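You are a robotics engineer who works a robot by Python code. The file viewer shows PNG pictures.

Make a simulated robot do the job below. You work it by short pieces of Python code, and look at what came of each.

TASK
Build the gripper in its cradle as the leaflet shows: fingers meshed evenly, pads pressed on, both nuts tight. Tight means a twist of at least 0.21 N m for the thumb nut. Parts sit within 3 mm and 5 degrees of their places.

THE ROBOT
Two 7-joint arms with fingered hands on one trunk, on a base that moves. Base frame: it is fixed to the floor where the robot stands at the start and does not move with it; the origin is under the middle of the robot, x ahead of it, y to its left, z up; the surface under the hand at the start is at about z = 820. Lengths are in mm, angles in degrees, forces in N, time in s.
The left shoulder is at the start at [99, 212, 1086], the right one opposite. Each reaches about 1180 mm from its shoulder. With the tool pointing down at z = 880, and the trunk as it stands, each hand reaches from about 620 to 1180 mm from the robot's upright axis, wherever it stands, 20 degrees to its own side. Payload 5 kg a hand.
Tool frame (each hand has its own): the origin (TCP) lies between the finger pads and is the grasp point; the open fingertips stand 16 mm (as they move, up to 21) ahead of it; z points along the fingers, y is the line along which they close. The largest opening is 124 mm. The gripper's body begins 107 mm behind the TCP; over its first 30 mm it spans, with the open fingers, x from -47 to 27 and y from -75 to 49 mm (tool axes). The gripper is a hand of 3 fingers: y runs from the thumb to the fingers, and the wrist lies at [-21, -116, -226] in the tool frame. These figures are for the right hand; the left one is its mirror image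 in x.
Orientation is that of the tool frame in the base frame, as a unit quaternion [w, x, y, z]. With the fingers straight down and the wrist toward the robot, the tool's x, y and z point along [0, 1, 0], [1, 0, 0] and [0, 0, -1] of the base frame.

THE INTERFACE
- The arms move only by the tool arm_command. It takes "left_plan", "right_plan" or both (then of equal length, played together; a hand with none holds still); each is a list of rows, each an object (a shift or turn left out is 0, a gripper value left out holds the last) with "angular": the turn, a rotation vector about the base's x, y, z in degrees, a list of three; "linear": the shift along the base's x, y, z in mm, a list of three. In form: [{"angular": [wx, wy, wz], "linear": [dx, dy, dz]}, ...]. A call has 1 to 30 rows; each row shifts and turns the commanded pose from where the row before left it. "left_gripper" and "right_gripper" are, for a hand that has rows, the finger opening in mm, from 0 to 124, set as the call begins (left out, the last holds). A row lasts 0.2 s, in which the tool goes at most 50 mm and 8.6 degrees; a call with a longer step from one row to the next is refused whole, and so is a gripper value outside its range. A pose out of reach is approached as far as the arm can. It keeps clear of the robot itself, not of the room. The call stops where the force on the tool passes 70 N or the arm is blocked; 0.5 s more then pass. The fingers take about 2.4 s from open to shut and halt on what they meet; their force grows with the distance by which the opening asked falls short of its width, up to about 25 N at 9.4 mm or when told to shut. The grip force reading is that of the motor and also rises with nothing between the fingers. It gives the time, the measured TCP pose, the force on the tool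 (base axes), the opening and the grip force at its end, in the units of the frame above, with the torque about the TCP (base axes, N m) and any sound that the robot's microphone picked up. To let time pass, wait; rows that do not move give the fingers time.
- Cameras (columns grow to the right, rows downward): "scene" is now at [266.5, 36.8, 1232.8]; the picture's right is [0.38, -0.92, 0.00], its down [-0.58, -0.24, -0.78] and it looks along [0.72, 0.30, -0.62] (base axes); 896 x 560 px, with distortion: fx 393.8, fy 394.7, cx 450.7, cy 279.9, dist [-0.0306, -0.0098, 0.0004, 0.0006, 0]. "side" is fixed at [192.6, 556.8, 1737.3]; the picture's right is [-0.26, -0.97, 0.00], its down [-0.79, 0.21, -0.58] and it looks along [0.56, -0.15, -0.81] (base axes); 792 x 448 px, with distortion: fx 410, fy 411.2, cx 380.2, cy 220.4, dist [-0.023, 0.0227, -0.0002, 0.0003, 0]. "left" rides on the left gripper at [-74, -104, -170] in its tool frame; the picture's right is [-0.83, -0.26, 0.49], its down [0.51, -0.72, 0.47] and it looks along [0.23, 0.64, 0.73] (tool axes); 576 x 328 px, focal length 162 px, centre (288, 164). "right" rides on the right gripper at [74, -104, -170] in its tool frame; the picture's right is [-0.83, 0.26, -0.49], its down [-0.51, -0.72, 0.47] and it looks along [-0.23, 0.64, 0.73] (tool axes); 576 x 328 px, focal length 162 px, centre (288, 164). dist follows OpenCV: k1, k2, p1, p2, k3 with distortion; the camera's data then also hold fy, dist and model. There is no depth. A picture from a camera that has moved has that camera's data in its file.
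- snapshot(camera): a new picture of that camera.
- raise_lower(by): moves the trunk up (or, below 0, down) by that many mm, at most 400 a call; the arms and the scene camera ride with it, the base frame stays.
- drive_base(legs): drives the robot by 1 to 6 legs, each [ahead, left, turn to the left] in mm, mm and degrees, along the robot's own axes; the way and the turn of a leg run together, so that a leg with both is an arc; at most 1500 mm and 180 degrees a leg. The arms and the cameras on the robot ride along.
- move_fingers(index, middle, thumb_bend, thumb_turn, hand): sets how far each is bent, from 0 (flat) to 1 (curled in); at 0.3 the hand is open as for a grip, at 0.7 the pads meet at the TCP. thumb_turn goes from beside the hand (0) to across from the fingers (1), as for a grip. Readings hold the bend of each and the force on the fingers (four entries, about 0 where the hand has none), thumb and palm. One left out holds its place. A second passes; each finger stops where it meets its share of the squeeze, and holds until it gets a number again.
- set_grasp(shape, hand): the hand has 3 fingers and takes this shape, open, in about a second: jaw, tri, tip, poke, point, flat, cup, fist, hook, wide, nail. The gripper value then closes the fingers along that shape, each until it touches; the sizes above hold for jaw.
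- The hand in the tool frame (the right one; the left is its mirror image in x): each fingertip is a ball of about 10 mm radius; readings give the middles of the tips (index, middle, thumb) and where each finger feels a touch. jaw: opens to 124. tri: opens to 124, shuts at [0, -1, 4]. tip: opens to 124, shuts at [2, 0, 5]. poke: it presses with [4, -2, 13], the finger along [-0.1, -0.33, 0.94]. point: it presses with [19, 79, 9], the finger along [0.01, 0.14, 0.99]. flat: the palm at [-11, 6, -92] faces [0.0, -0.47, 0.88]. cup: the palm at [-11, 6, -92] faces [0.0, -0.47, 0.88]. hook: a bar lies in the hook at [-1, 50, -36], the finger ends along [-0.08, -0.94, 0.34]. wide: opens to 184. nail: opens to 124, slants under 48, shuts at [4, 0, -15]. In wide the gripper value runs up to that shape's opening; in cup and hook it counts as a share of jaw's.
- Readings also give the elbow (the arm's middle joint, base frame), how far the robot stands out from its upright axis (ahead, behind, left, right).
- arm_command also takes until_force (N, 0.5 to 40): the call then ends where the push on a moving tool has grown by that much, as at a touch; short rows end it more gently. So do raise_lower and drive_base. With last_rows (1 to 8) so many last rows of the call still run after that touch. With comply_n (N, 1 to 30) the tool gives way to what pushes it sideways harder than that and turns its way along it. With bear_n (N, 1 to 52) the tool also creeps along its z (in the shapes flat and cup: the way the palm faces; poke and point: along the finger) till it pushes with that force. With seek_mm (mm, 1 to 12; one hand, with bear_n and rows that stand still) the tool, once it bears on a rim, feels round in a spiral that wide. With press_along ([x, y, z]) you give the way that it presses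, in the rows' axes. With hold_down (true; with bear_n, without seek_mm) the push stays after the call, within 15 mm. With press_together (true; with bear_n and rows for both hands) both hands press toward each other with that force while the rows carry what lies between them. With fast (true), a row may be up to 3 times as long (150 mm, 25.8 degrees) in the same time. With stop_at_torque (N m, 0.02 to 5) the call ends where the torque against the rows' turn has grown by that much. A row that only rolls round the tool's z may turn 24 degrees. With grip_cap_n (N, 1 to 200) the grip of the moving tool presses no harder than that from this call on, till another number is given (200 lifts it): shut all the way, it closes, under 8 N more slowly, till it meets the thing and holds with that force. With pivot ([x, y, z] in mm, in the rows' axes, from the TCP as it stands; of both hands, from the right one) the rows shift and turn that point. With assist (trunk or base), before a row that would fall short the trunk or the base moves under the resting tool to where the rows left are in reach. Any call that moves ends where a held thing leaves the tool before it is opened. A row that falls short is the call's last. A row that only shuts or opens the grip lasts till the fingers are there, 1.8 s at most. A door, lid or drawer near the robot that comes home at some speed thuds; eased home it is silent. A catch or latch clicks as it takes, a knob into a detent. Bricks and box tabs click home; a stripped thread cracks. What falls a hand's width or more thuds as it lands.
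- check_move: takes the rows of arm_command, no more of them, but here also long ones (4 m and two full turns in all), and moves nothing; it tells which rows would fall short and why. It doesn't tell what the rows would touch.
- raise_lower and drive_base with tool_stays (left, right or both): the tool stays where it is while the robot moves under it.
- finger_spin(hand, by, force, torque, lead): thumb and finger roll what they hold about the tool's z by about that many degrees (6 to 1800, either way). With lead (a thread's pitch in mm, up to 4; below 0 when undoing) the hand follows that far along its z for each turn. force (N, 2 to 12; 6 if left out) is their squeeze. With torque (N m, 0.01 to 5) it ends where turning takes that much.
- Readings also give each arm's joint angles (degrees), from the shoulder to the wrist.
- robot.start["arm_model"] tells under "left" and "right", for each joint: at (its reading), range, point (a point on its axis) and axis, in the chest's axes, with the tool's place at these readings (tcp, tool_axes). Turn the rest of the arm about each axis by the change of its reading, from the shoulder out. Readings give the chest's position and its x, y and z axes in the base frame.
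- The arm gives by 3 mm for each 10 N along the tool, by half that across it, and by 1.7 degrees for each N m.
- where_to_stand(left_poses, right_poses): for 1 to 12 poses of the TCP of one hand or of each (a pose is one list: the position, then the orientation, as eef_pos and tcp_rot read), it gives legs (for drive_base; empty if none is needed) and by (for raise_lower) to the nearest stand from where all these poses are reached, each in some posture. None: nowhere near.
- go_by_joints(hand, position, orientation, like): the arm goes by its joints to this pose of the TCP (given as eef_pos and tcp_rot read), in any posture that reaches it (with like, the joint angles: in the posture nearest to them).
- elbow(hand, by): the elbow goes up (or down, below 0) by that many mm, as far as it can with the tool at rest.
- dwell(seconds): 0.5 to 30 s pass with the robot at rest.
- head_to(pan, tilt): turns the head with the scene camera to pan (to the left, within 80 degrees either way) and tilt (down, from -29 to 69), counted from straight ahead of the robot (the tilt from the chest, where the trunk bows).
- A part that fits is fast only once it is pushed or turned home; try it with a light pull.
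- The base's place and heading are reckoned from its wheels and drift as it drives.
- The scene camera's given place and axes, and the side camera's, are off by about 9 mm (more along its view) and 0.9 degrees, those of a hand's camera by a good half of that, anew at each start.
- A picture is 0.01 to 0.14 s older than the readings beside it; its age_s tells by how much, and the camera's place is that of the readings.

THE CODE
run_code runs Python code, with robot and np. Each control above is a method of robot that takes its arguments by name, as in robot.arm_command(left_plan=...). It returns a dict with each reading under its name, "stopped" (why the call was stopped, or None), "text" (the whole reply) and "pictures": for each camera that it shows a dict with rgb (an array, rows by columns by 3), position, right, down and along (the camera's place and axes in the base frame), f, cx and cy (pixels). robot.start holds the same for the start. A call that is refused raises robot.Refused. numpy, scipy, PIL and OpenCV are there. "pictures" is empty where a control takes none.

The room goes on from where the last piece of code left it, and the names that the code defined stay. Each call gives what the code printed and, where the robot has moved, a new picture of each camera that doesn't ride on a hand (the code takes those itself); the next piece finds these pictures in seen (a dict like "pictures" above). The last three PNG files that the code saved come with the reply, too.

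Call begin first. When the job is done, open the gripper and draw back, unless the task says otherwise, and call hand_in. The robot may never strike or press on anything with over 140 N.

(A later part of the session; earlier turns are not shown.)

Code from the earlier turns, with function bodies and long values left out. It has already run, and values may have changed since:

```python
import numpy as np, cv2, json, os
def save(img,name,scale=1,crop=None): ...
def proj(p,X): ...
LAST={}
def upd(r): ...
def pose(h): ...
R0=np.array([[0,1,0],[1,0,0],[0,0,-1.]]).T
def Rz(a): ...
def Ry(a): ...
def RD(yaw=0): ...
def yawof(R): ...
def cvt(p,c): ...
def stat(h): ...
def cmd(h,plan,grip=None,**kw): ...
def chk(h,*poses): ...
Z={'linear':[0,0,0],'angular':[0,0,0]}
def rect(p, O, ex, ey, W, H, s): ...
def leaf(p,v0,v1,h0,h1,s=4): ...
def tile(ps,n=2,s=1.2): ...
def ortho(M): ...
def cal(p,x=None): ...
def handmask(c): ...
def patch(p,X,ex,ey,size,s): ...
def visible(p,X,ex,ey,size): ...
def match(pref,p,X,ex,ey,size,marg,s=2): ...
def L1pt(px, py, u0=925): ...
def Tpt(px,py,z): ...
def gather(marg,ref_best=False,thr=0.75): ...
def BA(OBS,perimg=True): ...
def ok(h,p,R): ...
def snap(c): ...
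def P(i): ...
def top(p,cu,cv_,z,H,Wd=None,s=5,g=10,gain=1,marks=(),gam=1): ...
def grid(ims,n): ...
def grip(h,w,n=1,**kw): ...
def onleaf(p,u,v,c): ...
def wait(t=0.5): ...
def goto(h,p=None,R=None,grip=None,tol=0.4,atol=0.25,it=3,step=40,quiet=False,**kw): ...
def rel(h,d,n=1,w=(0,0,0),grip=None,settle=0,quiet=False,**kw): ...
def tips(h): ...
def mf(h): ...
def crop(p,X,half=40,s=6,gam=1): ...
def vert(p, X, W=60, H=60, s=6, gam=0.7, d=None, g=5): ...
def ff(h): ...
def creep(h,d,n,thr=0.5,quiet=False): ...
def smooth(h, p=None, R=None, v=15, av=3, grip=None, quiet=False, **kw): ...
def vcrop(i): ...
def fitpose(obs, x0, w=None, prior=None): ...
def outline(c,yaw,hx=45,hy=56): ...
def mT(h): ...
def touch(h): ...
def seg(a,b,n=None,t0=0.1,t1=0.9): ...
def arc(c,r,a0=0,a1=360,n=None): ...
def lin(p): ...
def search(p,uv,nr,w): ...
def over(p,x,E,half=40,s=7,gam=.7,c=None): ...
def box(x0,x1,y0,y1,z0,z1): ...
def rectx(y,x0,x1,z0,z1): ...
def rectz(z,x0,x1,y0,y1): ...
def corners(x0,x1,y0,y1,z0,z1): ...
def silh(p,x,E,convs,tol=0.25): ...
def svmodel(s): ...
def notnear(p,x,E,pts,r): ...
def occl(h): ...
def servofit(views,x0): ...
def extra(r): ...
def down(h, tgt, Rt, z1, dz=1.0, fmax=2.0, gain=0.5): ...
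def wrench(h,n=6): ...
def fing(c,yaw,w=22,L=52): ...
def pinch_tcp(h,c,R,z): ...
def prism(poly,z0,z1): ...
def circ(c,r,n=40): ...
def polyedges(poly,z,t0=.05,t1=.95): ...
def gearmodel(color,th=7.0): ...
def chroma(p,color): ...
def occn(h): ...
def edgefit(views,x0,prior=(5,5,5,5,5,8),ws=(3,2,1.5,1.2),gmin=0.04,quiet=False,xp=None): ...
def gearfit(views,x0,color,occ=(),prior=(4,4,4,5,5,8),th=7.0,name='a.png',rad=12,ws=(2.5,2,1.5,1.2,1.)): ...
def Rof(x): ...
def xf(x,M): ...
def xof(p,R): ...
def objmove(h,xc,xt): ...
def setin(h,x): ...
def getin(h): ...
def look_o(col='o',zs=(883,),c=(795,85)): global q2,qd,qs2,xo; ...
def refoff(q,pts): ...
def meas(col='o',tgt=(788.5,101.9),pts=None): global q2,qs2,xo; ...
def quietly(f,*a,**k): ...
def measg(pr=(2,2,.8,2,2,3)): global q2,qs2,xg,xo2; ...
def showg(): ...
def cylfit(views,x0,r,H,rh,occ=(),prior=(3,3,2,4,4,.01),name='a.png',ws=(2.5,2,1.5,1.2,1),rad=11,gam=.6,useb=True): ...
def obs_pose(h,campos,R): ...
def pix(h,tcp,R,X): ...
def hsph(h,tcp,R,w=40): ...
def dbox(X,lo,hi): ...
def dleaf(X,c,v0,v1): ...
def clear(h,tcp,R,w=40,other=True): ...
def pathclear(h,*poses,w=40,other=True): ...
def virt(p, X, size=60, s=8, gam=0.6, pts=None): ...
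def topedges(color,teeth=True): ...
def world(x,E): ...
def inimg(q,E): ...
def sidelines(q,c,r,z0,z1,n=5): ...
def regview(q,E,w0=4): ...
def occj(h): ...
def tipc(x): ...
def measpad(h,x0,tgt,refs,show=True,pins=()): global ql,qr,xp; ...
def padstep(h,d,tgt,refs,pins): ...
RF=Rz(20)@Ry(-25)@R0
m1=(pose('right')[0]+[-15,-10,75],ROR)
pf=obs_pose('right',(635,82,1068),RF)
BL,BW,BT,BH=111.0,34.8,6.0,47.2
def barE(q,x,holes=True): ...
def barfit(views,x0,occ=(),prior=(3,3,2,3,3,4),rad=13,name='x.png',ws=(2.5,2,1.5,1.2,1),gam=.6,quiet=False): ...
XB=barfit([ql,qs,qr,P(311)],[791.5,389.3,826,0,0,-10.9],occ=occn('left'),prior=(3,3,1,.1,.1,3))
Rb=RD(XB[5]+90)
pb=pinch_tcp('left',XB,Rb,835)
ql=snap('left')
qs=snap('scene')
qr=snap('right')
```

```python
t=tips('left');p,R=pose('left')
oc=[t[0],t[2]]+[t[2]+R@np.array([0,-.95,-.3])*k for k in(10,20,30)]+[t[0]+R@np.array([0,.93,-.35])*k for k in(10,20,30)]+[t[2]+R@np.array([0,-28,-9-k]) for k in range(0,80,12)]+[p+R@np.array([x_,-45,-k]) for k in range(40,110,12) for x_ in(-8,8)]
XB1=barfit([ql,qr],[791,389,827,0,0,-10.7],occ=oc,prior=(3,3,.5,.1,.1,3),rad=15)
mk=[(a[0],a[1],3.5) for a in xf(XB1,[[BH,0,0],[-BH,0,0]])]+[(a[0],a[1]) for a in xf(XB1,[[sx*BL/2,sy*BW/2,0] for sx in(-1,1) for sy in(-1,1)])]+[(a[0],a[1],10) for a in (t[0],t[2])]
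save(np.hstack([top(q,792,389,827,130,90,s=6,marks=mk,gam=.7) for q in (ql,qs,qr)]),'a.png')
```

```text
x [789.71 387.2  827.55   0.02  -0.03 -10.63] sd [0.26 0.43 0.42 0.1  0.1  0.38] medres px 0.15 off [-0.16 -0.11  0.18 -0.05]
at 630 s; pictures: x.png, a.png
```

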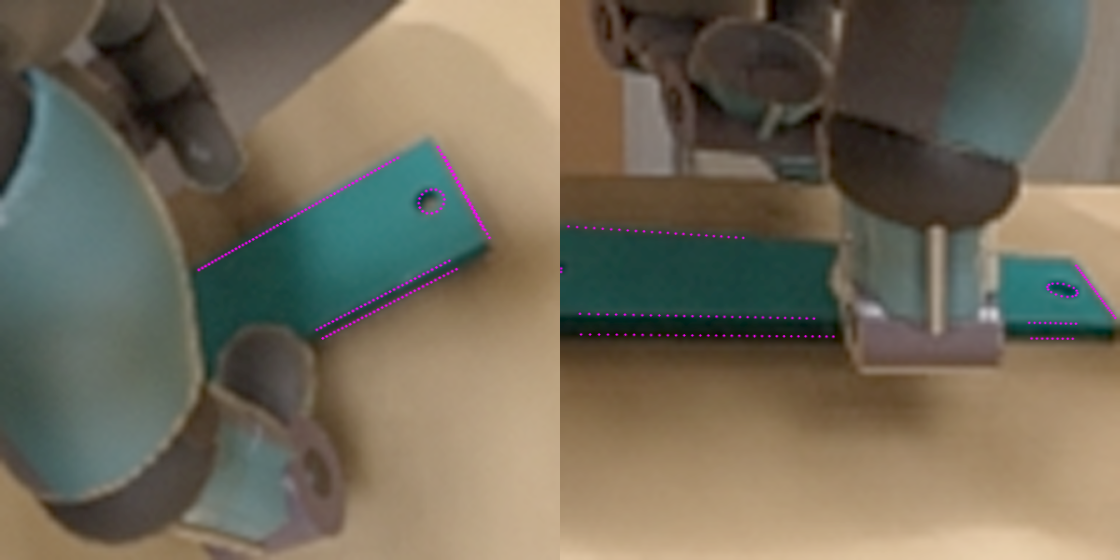

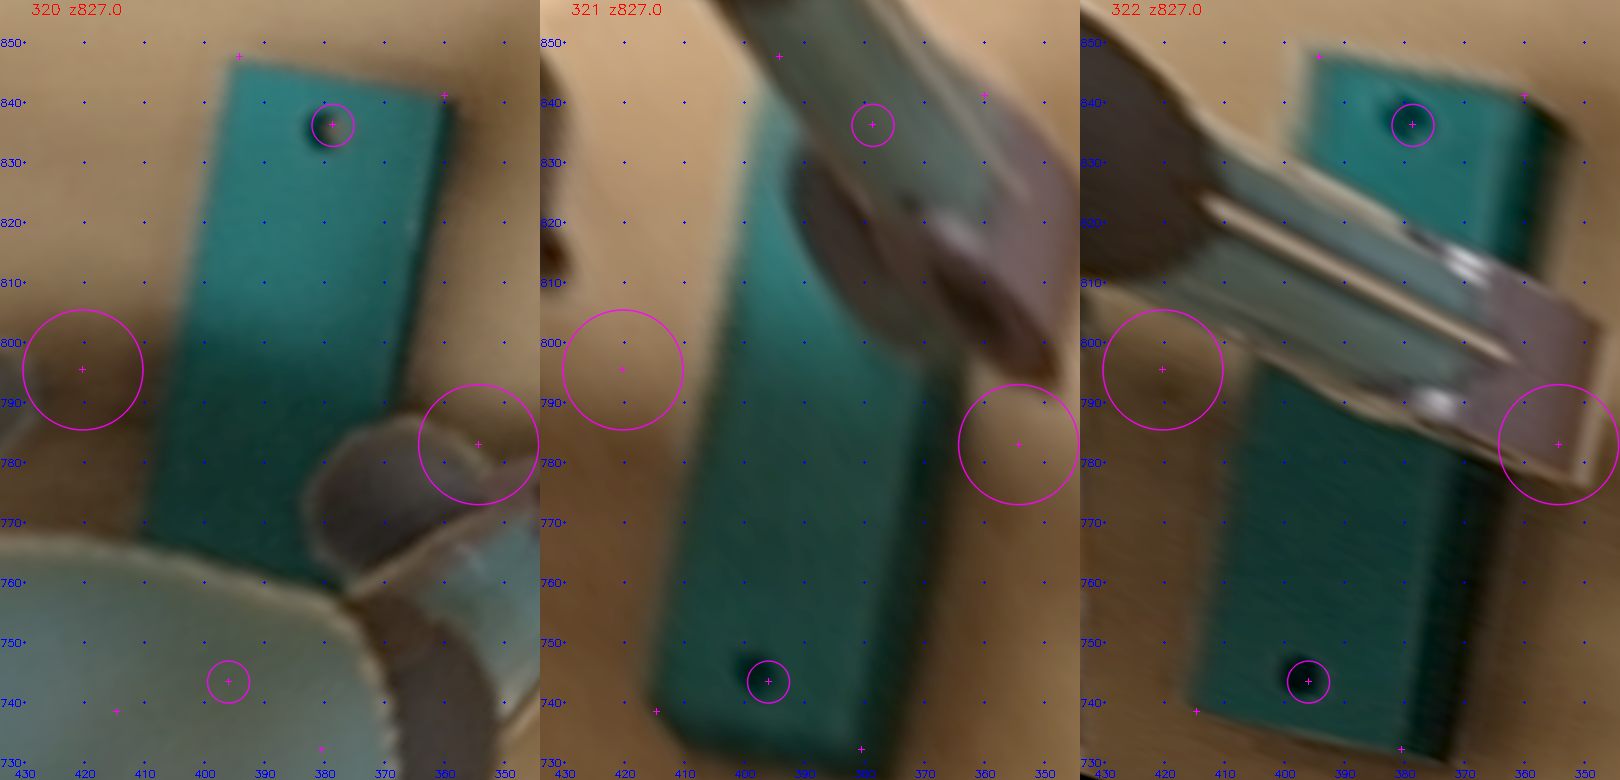

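```python
XB=np.array([790.0,388.0,827,0,0,-10.7]);Rb=RD(79.3)
pb=pinch_tcp('left',XB,Rb,821)
goto('left',pb,Rb,it=2,step=5);print(ff('left'),tips('left'))
cmd('left',[Z]*12,bear_n=3);stat('left');print(touch('left'),tips('left'))
```

```text
left p [787.74 387.86 821.9 ] yaw 79.2 tilt 0.4 F [-0.18  0.08 -0.6 ] T [ 0.02 -0.01  0.01] w 45.6 g 0.1 ff [0.1, 0.1, 0.0, 0.0, 0.0, 0.0] stop None
[0.1 0.1 0.  0.  0.  0. ] [[796.93 419.89 836.7 ]
 [774.23 385.07 879.16]
 [784.49 353.96 837.99]]
left p [787.4  388.87 816.  ] yaw 79.2 tilt 0.1 F [-0.58 -1.92  4.1 ] T [ 0.08 -0.06 -0.01] w 45.3 g 0.0 ff [4.0, 0.0, 0.0, 0.1, 0.0, 0.0] stop None
left_touch: [[-7.7, 28.5, -3.8], -, -] [[795.97 420.12 830.7 ]
 [773.57 385.81 873.18]
 [782.9  354.71 831.61]]
at 635 s; pictures: scene, side
```

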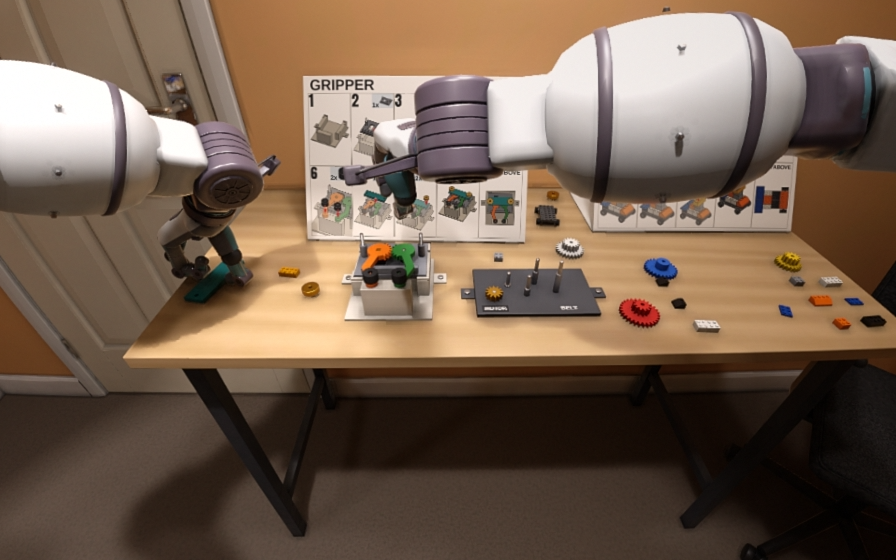

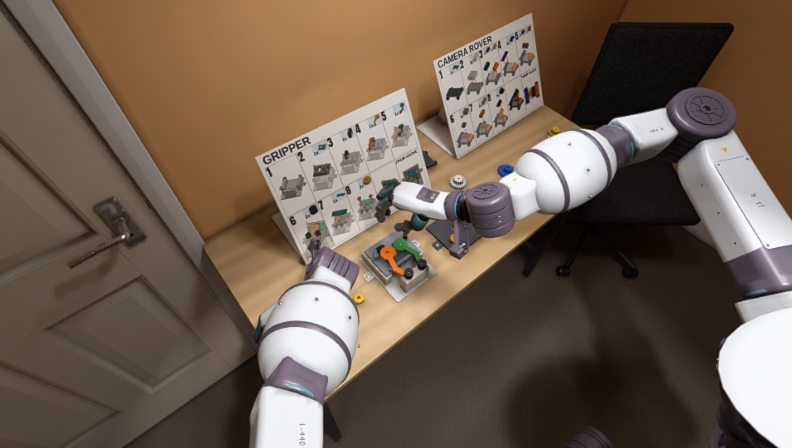

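```python
cmd('left',[Z]*10,0,bear_n=3,grip_cap_n=5);stat('left');print(touch('left'),tips('left'))
ql=snap('left');qs=snap('scene');qr=snap('right')
save(np.hstack([virt(q,XB[:3],130,4.5) for q in (ql,qs,qr)]),'a.png')
```

```text
left p [785.86 387.23 814.5 ] yaw 79.2 tilt 0.1 F [0.21 1.54 3.3 ] T [-0.01  0.   -0.01] w 31.0 g 5.0 ff [6.5, 0.0, 0.0, 0.1, 5.1, 0.0] stop None
left_touch: [[-5.1, 18.1, -11.8], -, [-3.4, -17.3, -12.1]] [[795.04 410.86 829.25]
 [772.61 386.54 884.01]
 [783.19 360.9  831.15]]
at 638 s; pictures: scene, side, a.png
```

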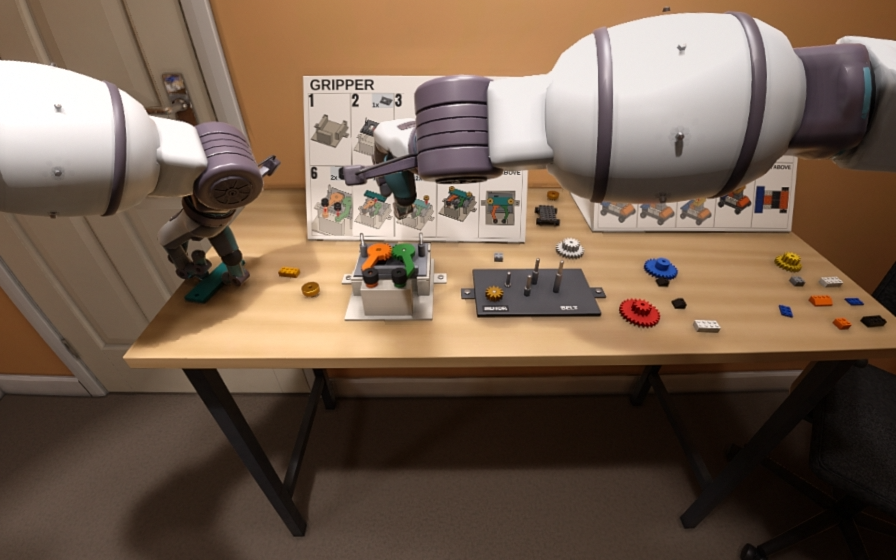

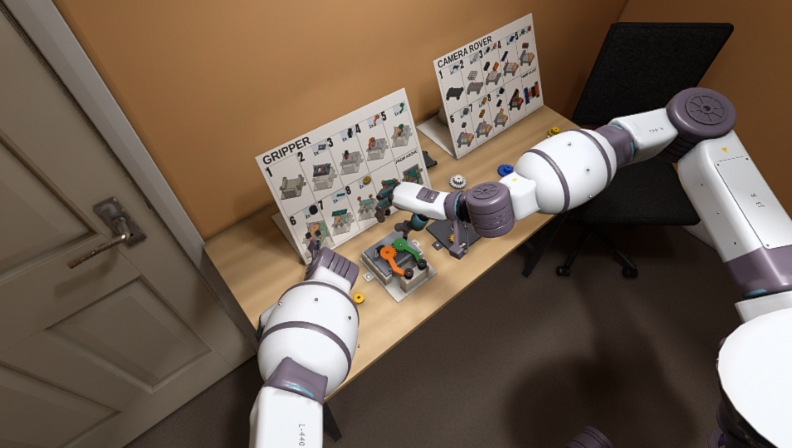

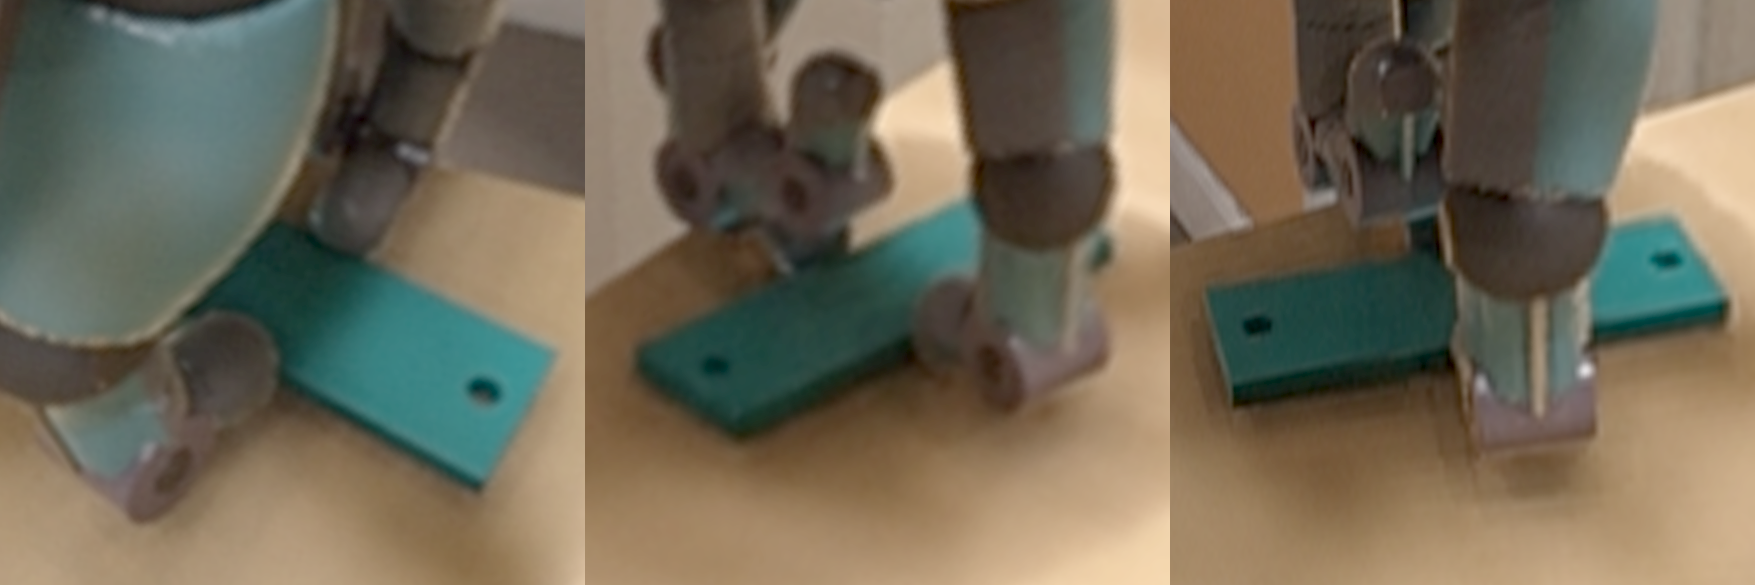

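```python
def occnail(h):
    t=tips(h);p,R=pose(h)
    return [t[0],t[2]]+[t[2]+R@np.array([0,-.95,-.3])*k for k in(10,20,30)]+[t[0]+R@np.array([0,.93,-.35])*k for k in(10,20,30)]+[t[2]+R@np.array([0,-28,-9-k]) for k in range(0,80,12)]+[p+R@np.array([x_,-45,-k]) for k in range(40,110,12) for x_ in(-8,8)]
rel('left',[0,0,10],4,settle=3);print(touch('left'),LAST['left_fingertips'])
for i in range(3):
    wait(1.0);print(LAST['left_width'],ff('left'),mf('left'),touch('left'))
ql=snap('left');qs=snap('scene');qr=snap('right')
x0=XB.copy();x0[2]+=pose('left')[0][2]-815
xb=barfit([ql,qr,qs],x0,occ=occnail('left'),prior=(3,3,3,5,8,3),rad=15,ws=(4,3,2,1.5,1.2))
save(np.hstack([virt(q,XB[:3],130,4.5) for q in (ql,qs,qr)]),'a.png')
```

```text
left p [788.29 388.39 823.1 ] yaw 79.3 tilt 0.2 F [ 0.2 -0.3 -1.1] T [0.02 0.   0.04] w 30.7 g 5.2 ff [4.1, 0.1, 0.0, 0.1, 3.9, 0.1] stop None
left_touch: [[-5.4, 17.3, -12.3], -, [-2.9, -18.4, -12.4]] [[-4.6, 24.9, -14.8], [12.9, -3.3, -69.5], [-3.6, -27.4, -16.9]]
30.7 [4.  0.1 0.  0.1 3.9 0.1] [-0.25 -0.17 -0.56] left_touch: [[-5.5, 17.7, -11.4], -, [-2.9, -17.6, -11.8]]
30.7 [4.  0.1 0.1 0.  3.9 0. ] [ 0.08 -0.13 -0.65] left_touch: [[-4.8, 17.7, -12.0], -, [-2.9, -17.9, -11.9]]
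28.3 [5.1 0.1 0.1 0.  5.5 0. ] [ 0.29  0.09 -0.11] left_touch: [[-0.6, 15.7, -7.4], -, [1.5, -20.0, -5.6]]
x [789.71 384.79 833.43   7.57  -0.07 -13.85] sd [0.24 0.55 0.59 0.78 0.51 0.49] medres px 0.12 off [-0.02  0.16  0.11  0.03 -0.23 -0.04]
at 643 s; pictures: scene, side, x.png, a.png
```

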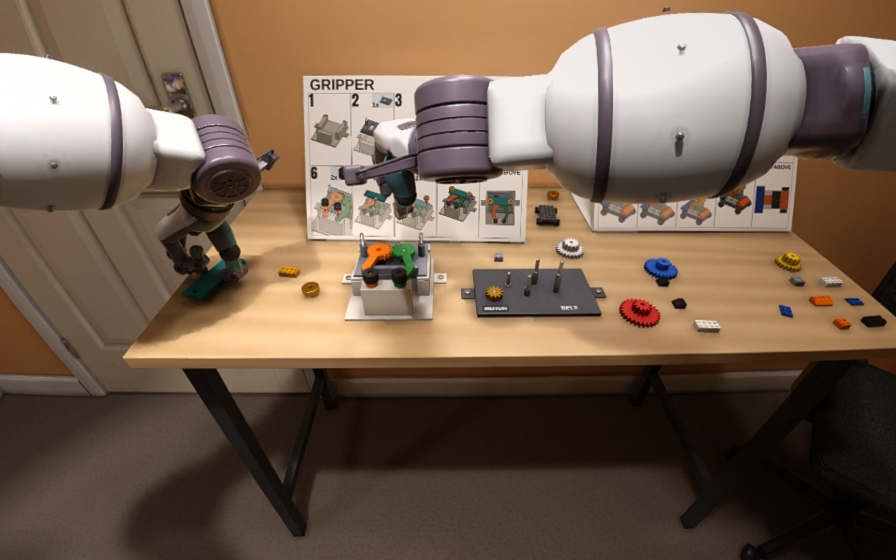

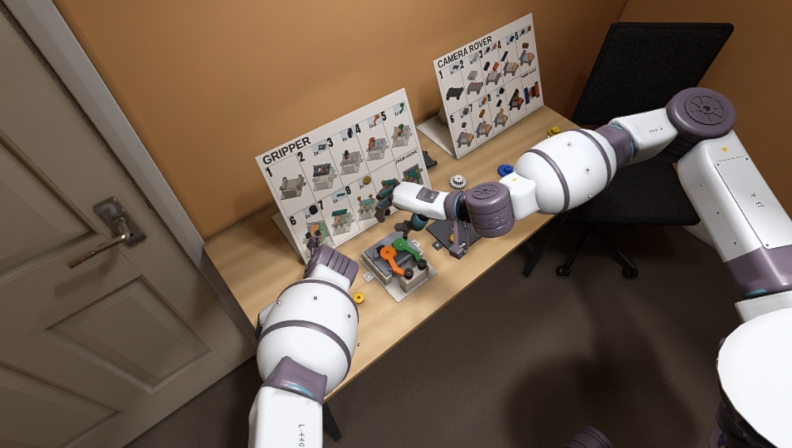

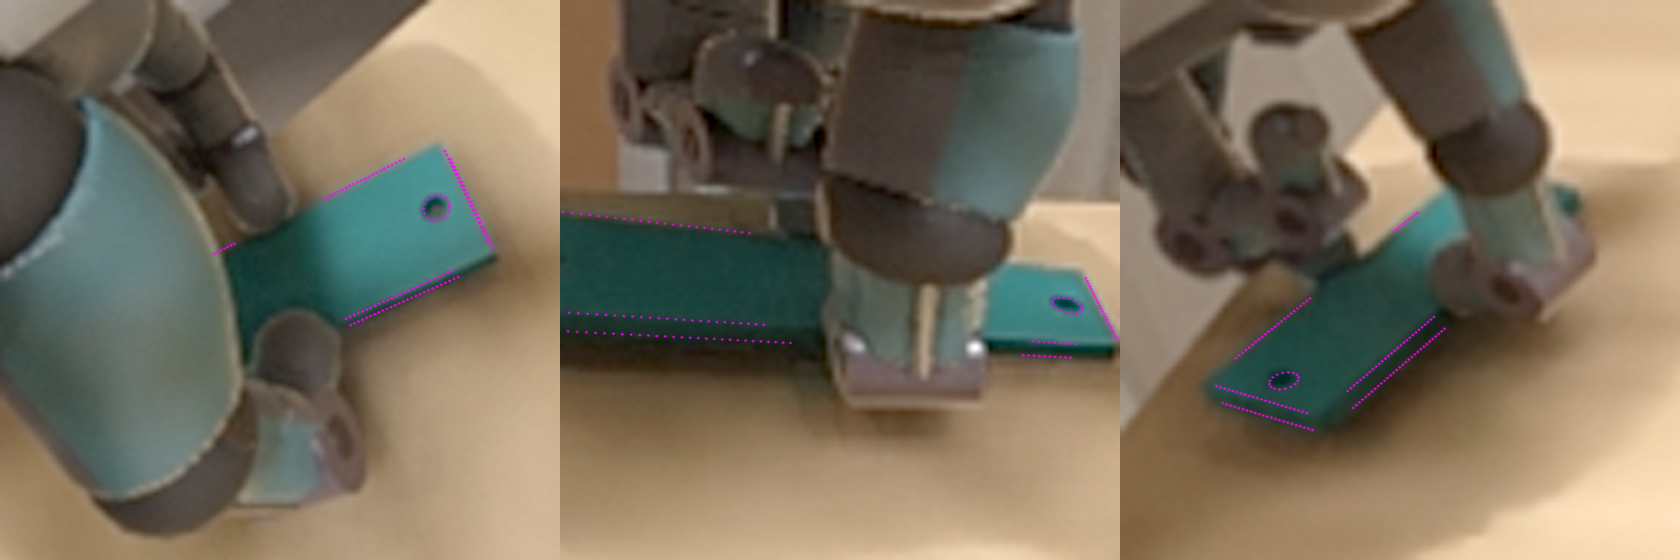

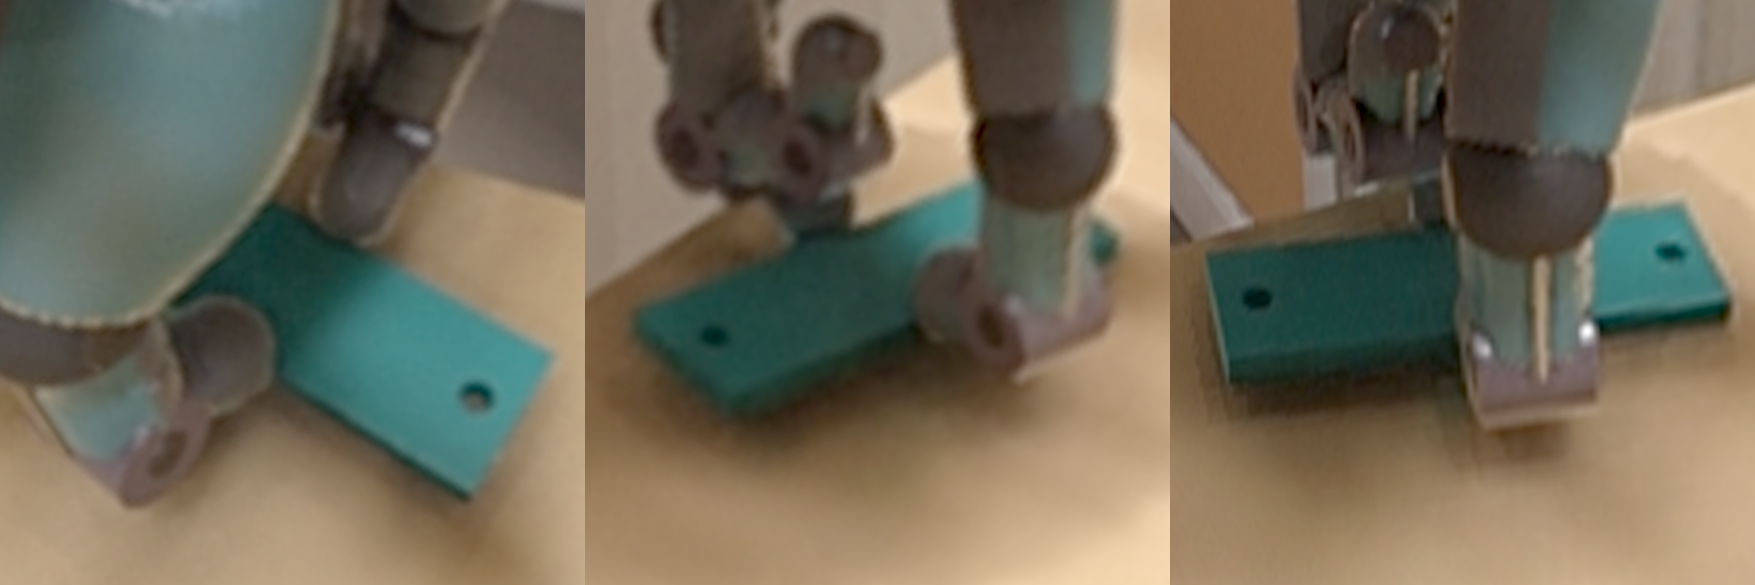

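```python
for i in range(6):
    wait(1.0);print(LAST['left_width'],LAST['left_grasp_force'],ff('left'),mf('left'),touch('left'),LAST['left_fingertips'])
ql=snap('left');qs=snap('scene');qr=snap('right')
xb=barfit([ql,qr,qs],xb,occ=occnail('left'),prior=(3,3,3,5,8,3),rad=15,ws=(4,3,2,1.5,1.2))
```

```text
28.3 5.4 [5.2 0.  0.  0.1 5.5 0. ] [-0.15 -0.3  -0.55] left_touch: [[-0.7, 16.5, -7.9], -, [0.9, -19.7, -6.3]] [[-5.0, 23.9, -13.5], [12.9, -3.3, -69.5], [-3.1, -26.6, -17.0]]
28.3 5.3 [5.1 0.  0.1 0.1 5.4 0. ] [ 0.12 -0.07 -0.24] left_touch: [[-1.3, 16.3, -7.3], -, [1.0, -19.3, -5.4]] [[-5.0, 23.9, -13.5], [12.9, -3.3, -69.5], [-3.1, -26.6, -17.0]]
28.3 5.0 [5.1 0.1 0.  0.  5.5 0.1] [ 0.34  0.1  -0.29] left_touch: [[-1.4, 16.1, -7.3], -, [1.3, -20.3, -6.1]] [[-5.0, 23.9, -13.5], [12.9, -3.3, -69.5], [-3.1, -26.6, -17.0]]
28.3 4.6 [5.1 0.1 0.  0.1 5.5 0. ] [-0.07  0.03 -0.23] left_touch: [[-0.6, 15.8, -7.9], -, [0.8, -20.2, -6.3]] [[-5.0, 23.9, -13.5], [12.9, -3.3, -69.5], [-3.1, -26.6, -17.0]]
28.3 4.9 [5.  0.  0.  0.  5.5 0. ] [-0.07 -0.03 -0.27] left_touch: [[-0.5, 16.3, -7.6], -, [0.5, -20.5, -6.4]] [[-5.0, 23.9, -13.5], [12.9, -3.3, -69.5], [-3.1, -26.6, -17.0]]
28.3 5.3 [5.1 0.1 0.1 0.1 5.5 0. ] [ 0.04 -0.33 -0.33] left_touch: [[-0.8, 16.3, -8.3], -, [1.4, -20.4, -5.9]] [[-5.0, 23.9, -13.5], [12.9, -3.3, -69.5], [-3.1, -26.6, -17.0]]
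x [789.68 384.74 833.42   7.61  -0.06 -13.87] sd [0.25 0.55 0.59 0.78 0.51 0.49] medres px 0.13 off [-0.06  0.15  0.12  0.   -0.22 -0.02]
at 649 s; pictures: scene, side, x.png
```

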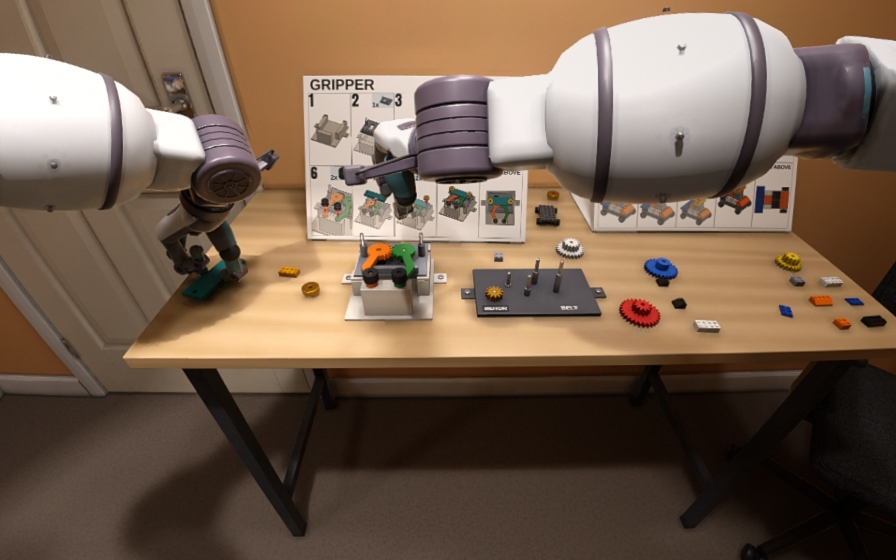

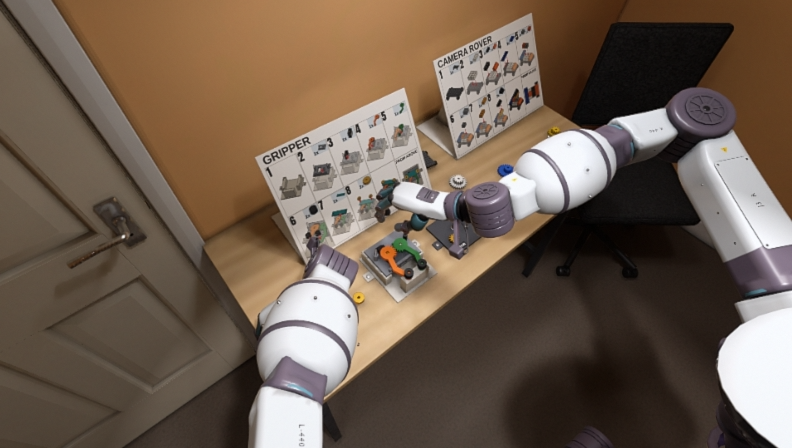

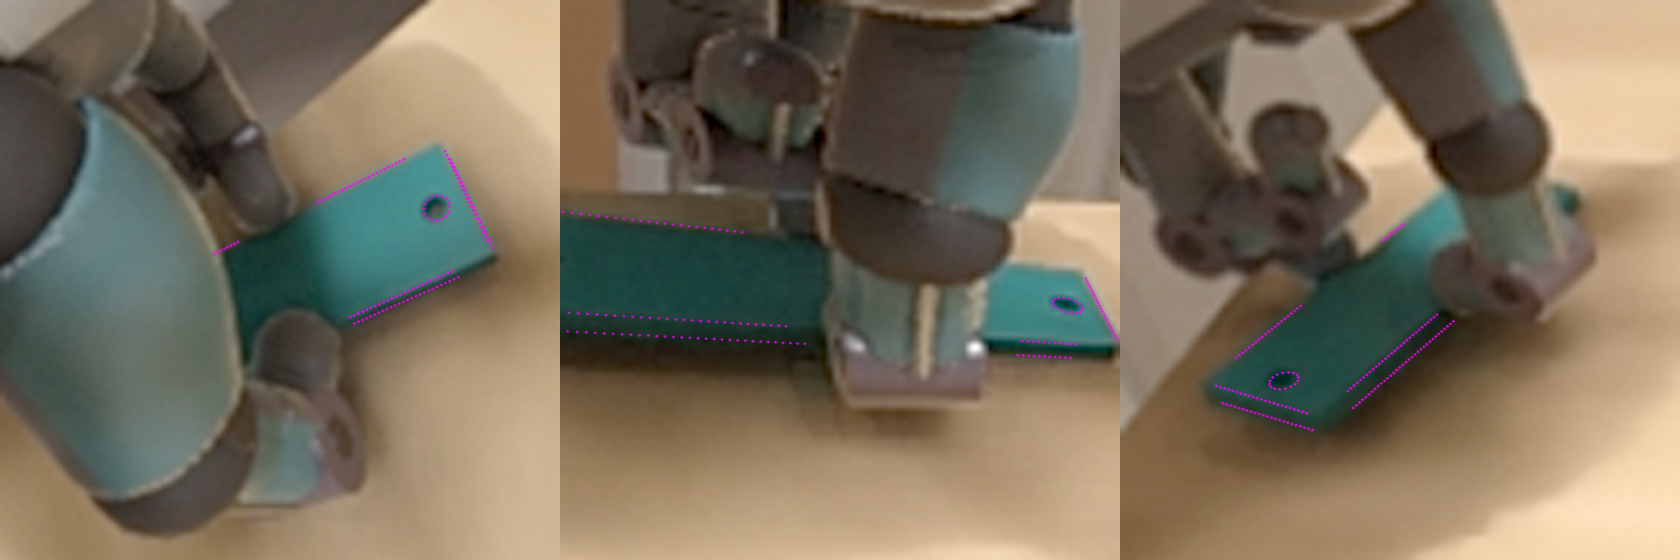

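```python
setin('left',xb)
xt=np.array([790,380,845,0,0,-89.4]);pt,Rt=objmove('left',xb,xt);print(pt,yawof(Rt),Rt,clear('left',pt,Rt,30),ok('left',pt,Rt))
smooth('left',pose('left')[0]+[0,0,8],v=3);print(touch('left'))
smooth('left',pt,Rt,v=5,av=3);print(touch('left'),LAST['left_fingertips'])
ql=snap('left');qs=snap('scene');qr=snap('right')
x0=getin('left');print(x0)
xb=barfit([ql,qr,qs],x0,occ=occnail('left'),prior=(3,3,3,5,5,3),rad=15,ws=(4,3,2,1.5,1.2))
save(np.hstack([virt(q,xb[:3],130,4.5) for q in (ql,qs,qr)]),'a.png')
```

```text
in hand [ -2.04  -3.25 -10.32] [  1.24  -7.6  -93.12]
[791.73 381.93 834.3 ] 3.7170347102746564 [[-0.07  0.99 -0.13]
 [ 1.    0.06 -0.03]
 [-0.02 -0.13 -0.99]] {'table': (-7, 9), 'cradle': (172, 19), 'leaf1': (124, 6), 'leaf2': (649, 19), 'wall': (280, 8), 'other': (196, 19)} True
left p [786.41 388.3  831.8 ] yaw 79.3 tilt 0.2 F [-0.45 -0.57 -1.  ] T [-0.01 -0.03 -0.01] w 28.3 g 5.2 ff [5.1, 0.0, 0.0, 0.1, 5.5, 0.1] stop None
left_touch: [[-1.4, 17.1, -8.3], -, [1.2, -19.7, -6.3]]
left p [793.44 382.56 834.6 ] yaw 3.7 tilt 7.9 F [-0.48 -0.12 -0.9 ] T [-0.03  0.02  0.03] w 28.2 g 5.0 ff [3.8, 0.1, 0.0, 0.1, 4.0, 0.0] stop None
left_touch: [[-2.2, 15.9, -8.4], -, [1.4, -19.7, -4.7]] [[-4.0, 23.4, -14.4], [12.9, -3.3, -69.5], [-4.1, -26.3, -14.5]]
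[791.74 380.67 845.31  -0.21   0.14 -89.41]
x [793.52 380.98 842.96   1.42  -2.01 -86.8 ] sd [0.4  0.3  0.52 0.36 0.56 0.4 ] medres px 0.20 off [-0.12  0.17  0.1   0.17  0.09 -0.19]
at 657 s; pictures: scene, side, x.png, a.png
```

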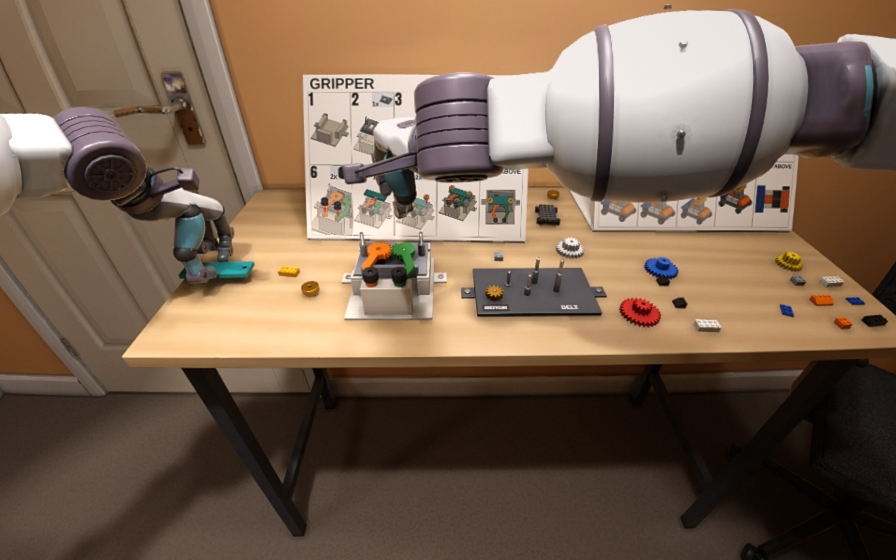

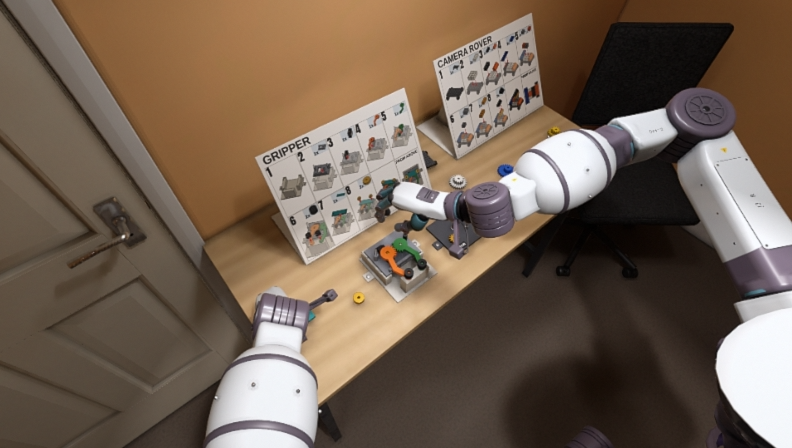

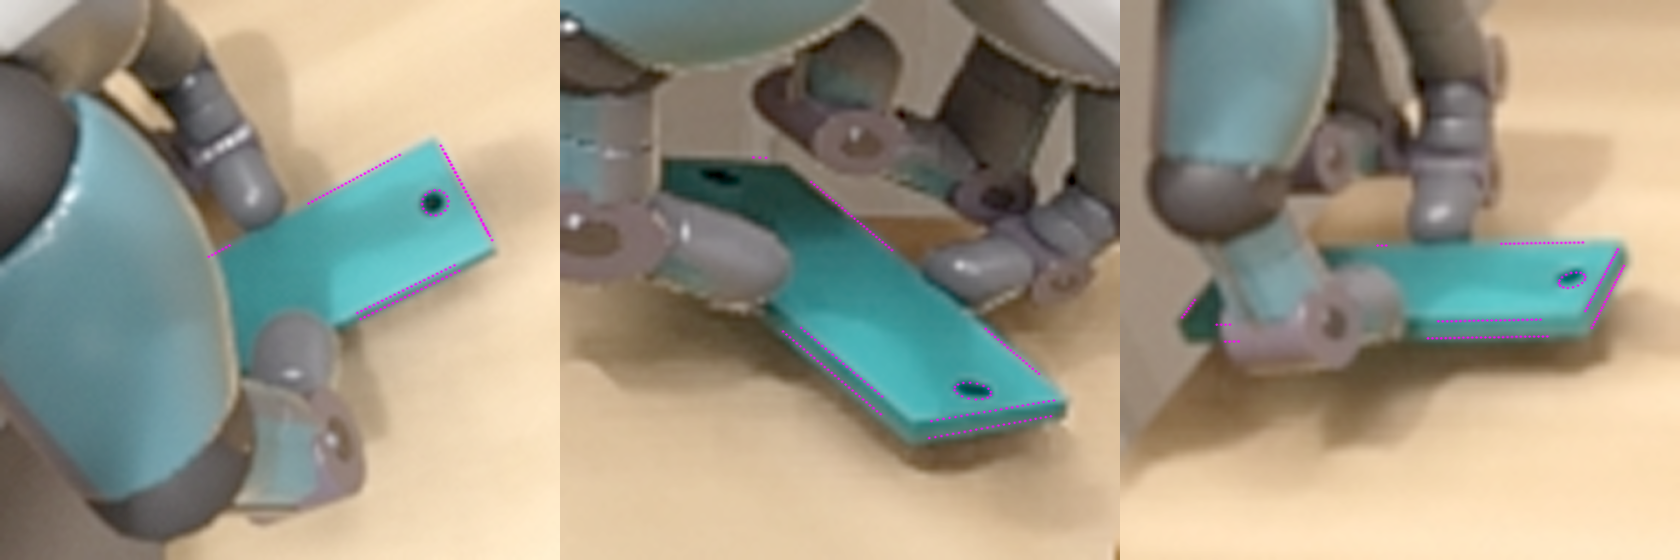

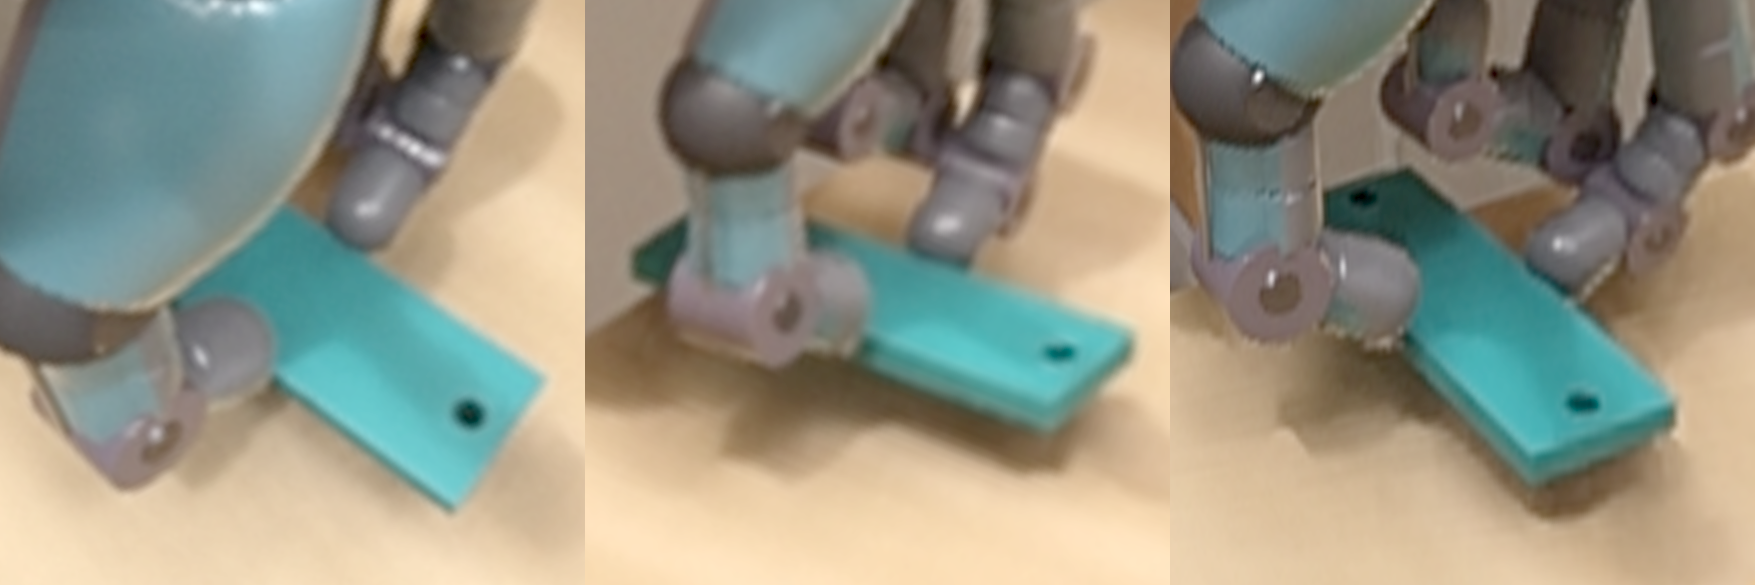

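```python
import re
def touchpts(h):
    s=touch(h);L=re.findall(r'\[(-?[\d.]+), (-?[\d.]+), (-?[\d.]+)\]',s);return np.array(L,float)
A=[]
for i in range(6):
    wait(.5);A.append(touchpts('left'));print(LAST['left_width'],ff('left'))
A=np.mean(A,0);p,R=pose('left');W=p+A@R.T
print((W-xb[:3])@Rof(xb));print((tips('left')-xb[:3])@Rof(xb))
setin('left',xb)
```

```text
28.2 [3.7 0.  0.  0.1 4.1 0. ]
28.2 [3.7 0.  0.  0.1 4.1 0. ]
28.2 [3.7 0.  0.  0.  4.  0. ]
28.2 [3.7 0.1 0.  0.  4.1 0. ]
28.2 [3.7 0.1 0.1 0.  4.  0. ]
28.2 [3.7 0.  0.1 0.  4.  0. ]
[[  0.08  16.91  -2.51]
 [ -2.5  -18.84  -0.01]]
[[  1.77  25.27   1.97]
 [-17.65   8.13  59.97]
 [  2.13 -23.67  10.57]]
in hand [-1.79 -1.16 -8.24] [  2.74  -9.84 -90.31]
at 660 s; pictures: scene, side
```

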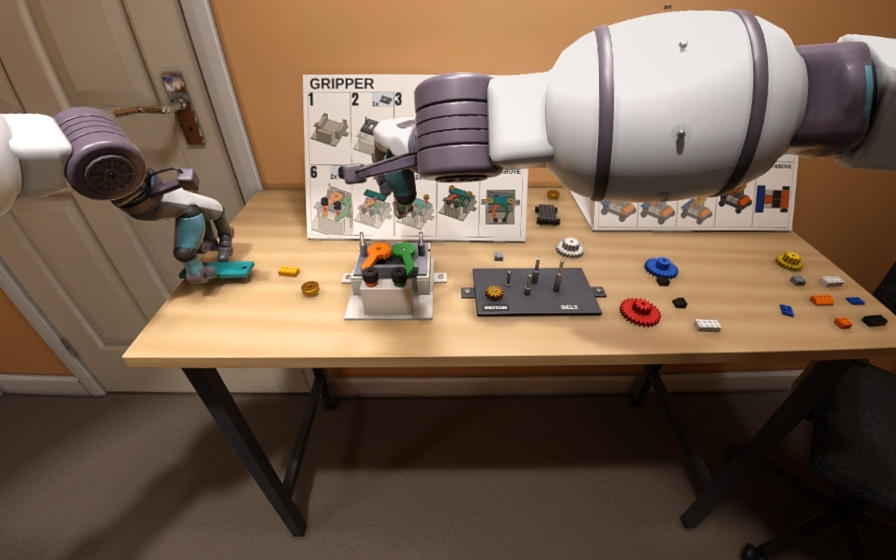

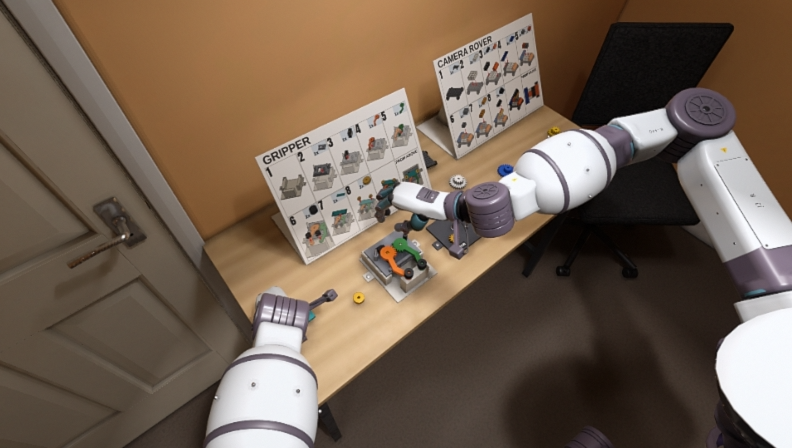

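```python
Rb2=Rz(3.5)@Ry(2)@R0
p=pose('left')[0]
smooth('left',[p[0]-1,p[1]-3,826],Rb2,v=2,av=1.2);print(getin('left'),touch('left'))
for i in range(12):
    rel('left',[0,0,-1.2],settle=2,quiet=True);f=mf('left');print(pose('left')[0],f,ff('left'),LAST['left_width'])
    if f[2]>1.2: break
print(touch('left'))
ql=snap('left');qs=snap('scene');qr=snap('right')
xb=barfit([ql,qr,qs],getin('left'),occ=occnail('left'),prior=(3,3,3,5,5,3),rad=15,ws=(4,3,2,1.5,1.2))
```

```text
left p [793.45 380.5  826.  ] yaw 3.5 tilt 1.8 F [ 0.46 -0.19  0.4 ] T [ 0.02 -0.01 -0.02] w 28.3 g 4.8 ff [4.8, 0.0, 0.1, 0.0, 5.1, 0.1] stop None
[792.66 378.68 834.27   3.05  -7.89 -86.88] left_touch: [[-1.4, 16.7, -9.3], -, [1.9, -19.2, -5.4]]
[792.26 380.24 823.1 ] [-0.1  -0.04 -0.41] [5.5 0.  0.1 0.  5.8 0. ] 28.6
[791.89 380.39 823.6 ] [ 0.38  0.01 -0.19] [5.5 0.  0.1 0.  5.8 0.1] 28.6
[792.55 379.9  822.2 ] [-0.13  0.16 -0.55] [5.6 0.1 0.  0.  5.9 0. ] 28.6
[792.64 380.62 821.  ] [ 0.2   0.18 -0.3 ] [5.6 0.  0.  0.  6.2 0.1] 28.6
[793.09 381.19 818.9 ] [ 0.19 -0.24  0.18] [5.8 0.  0.1 0.1 6.6 0. ] 28.6
[791.67 380.37 818.6 ] [-0.57 -0.11 -0.1 ] [5.9 0.  0.1 0.  7.1 0. ] 29.1
[792.49 379.49 818.3 ] [-0.8   0.24  2.83] [6.3 0.  0.  0.  8.  0.1] 29.5
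left_touch: [[-1.2, 17.0, -9.5], -, [1.2, -17.4, -7.0]]
x [791.55 377.89 828.54   0.56  -5.51 -89.25] sd [0.38 0.31 0.52 0.35 0.57 0.35] medres px 0.17 off [ 0.03  0.38  0.36  0.05 -0.11 -0.21]
at 668 s; pictures: scene, side, x.png
```

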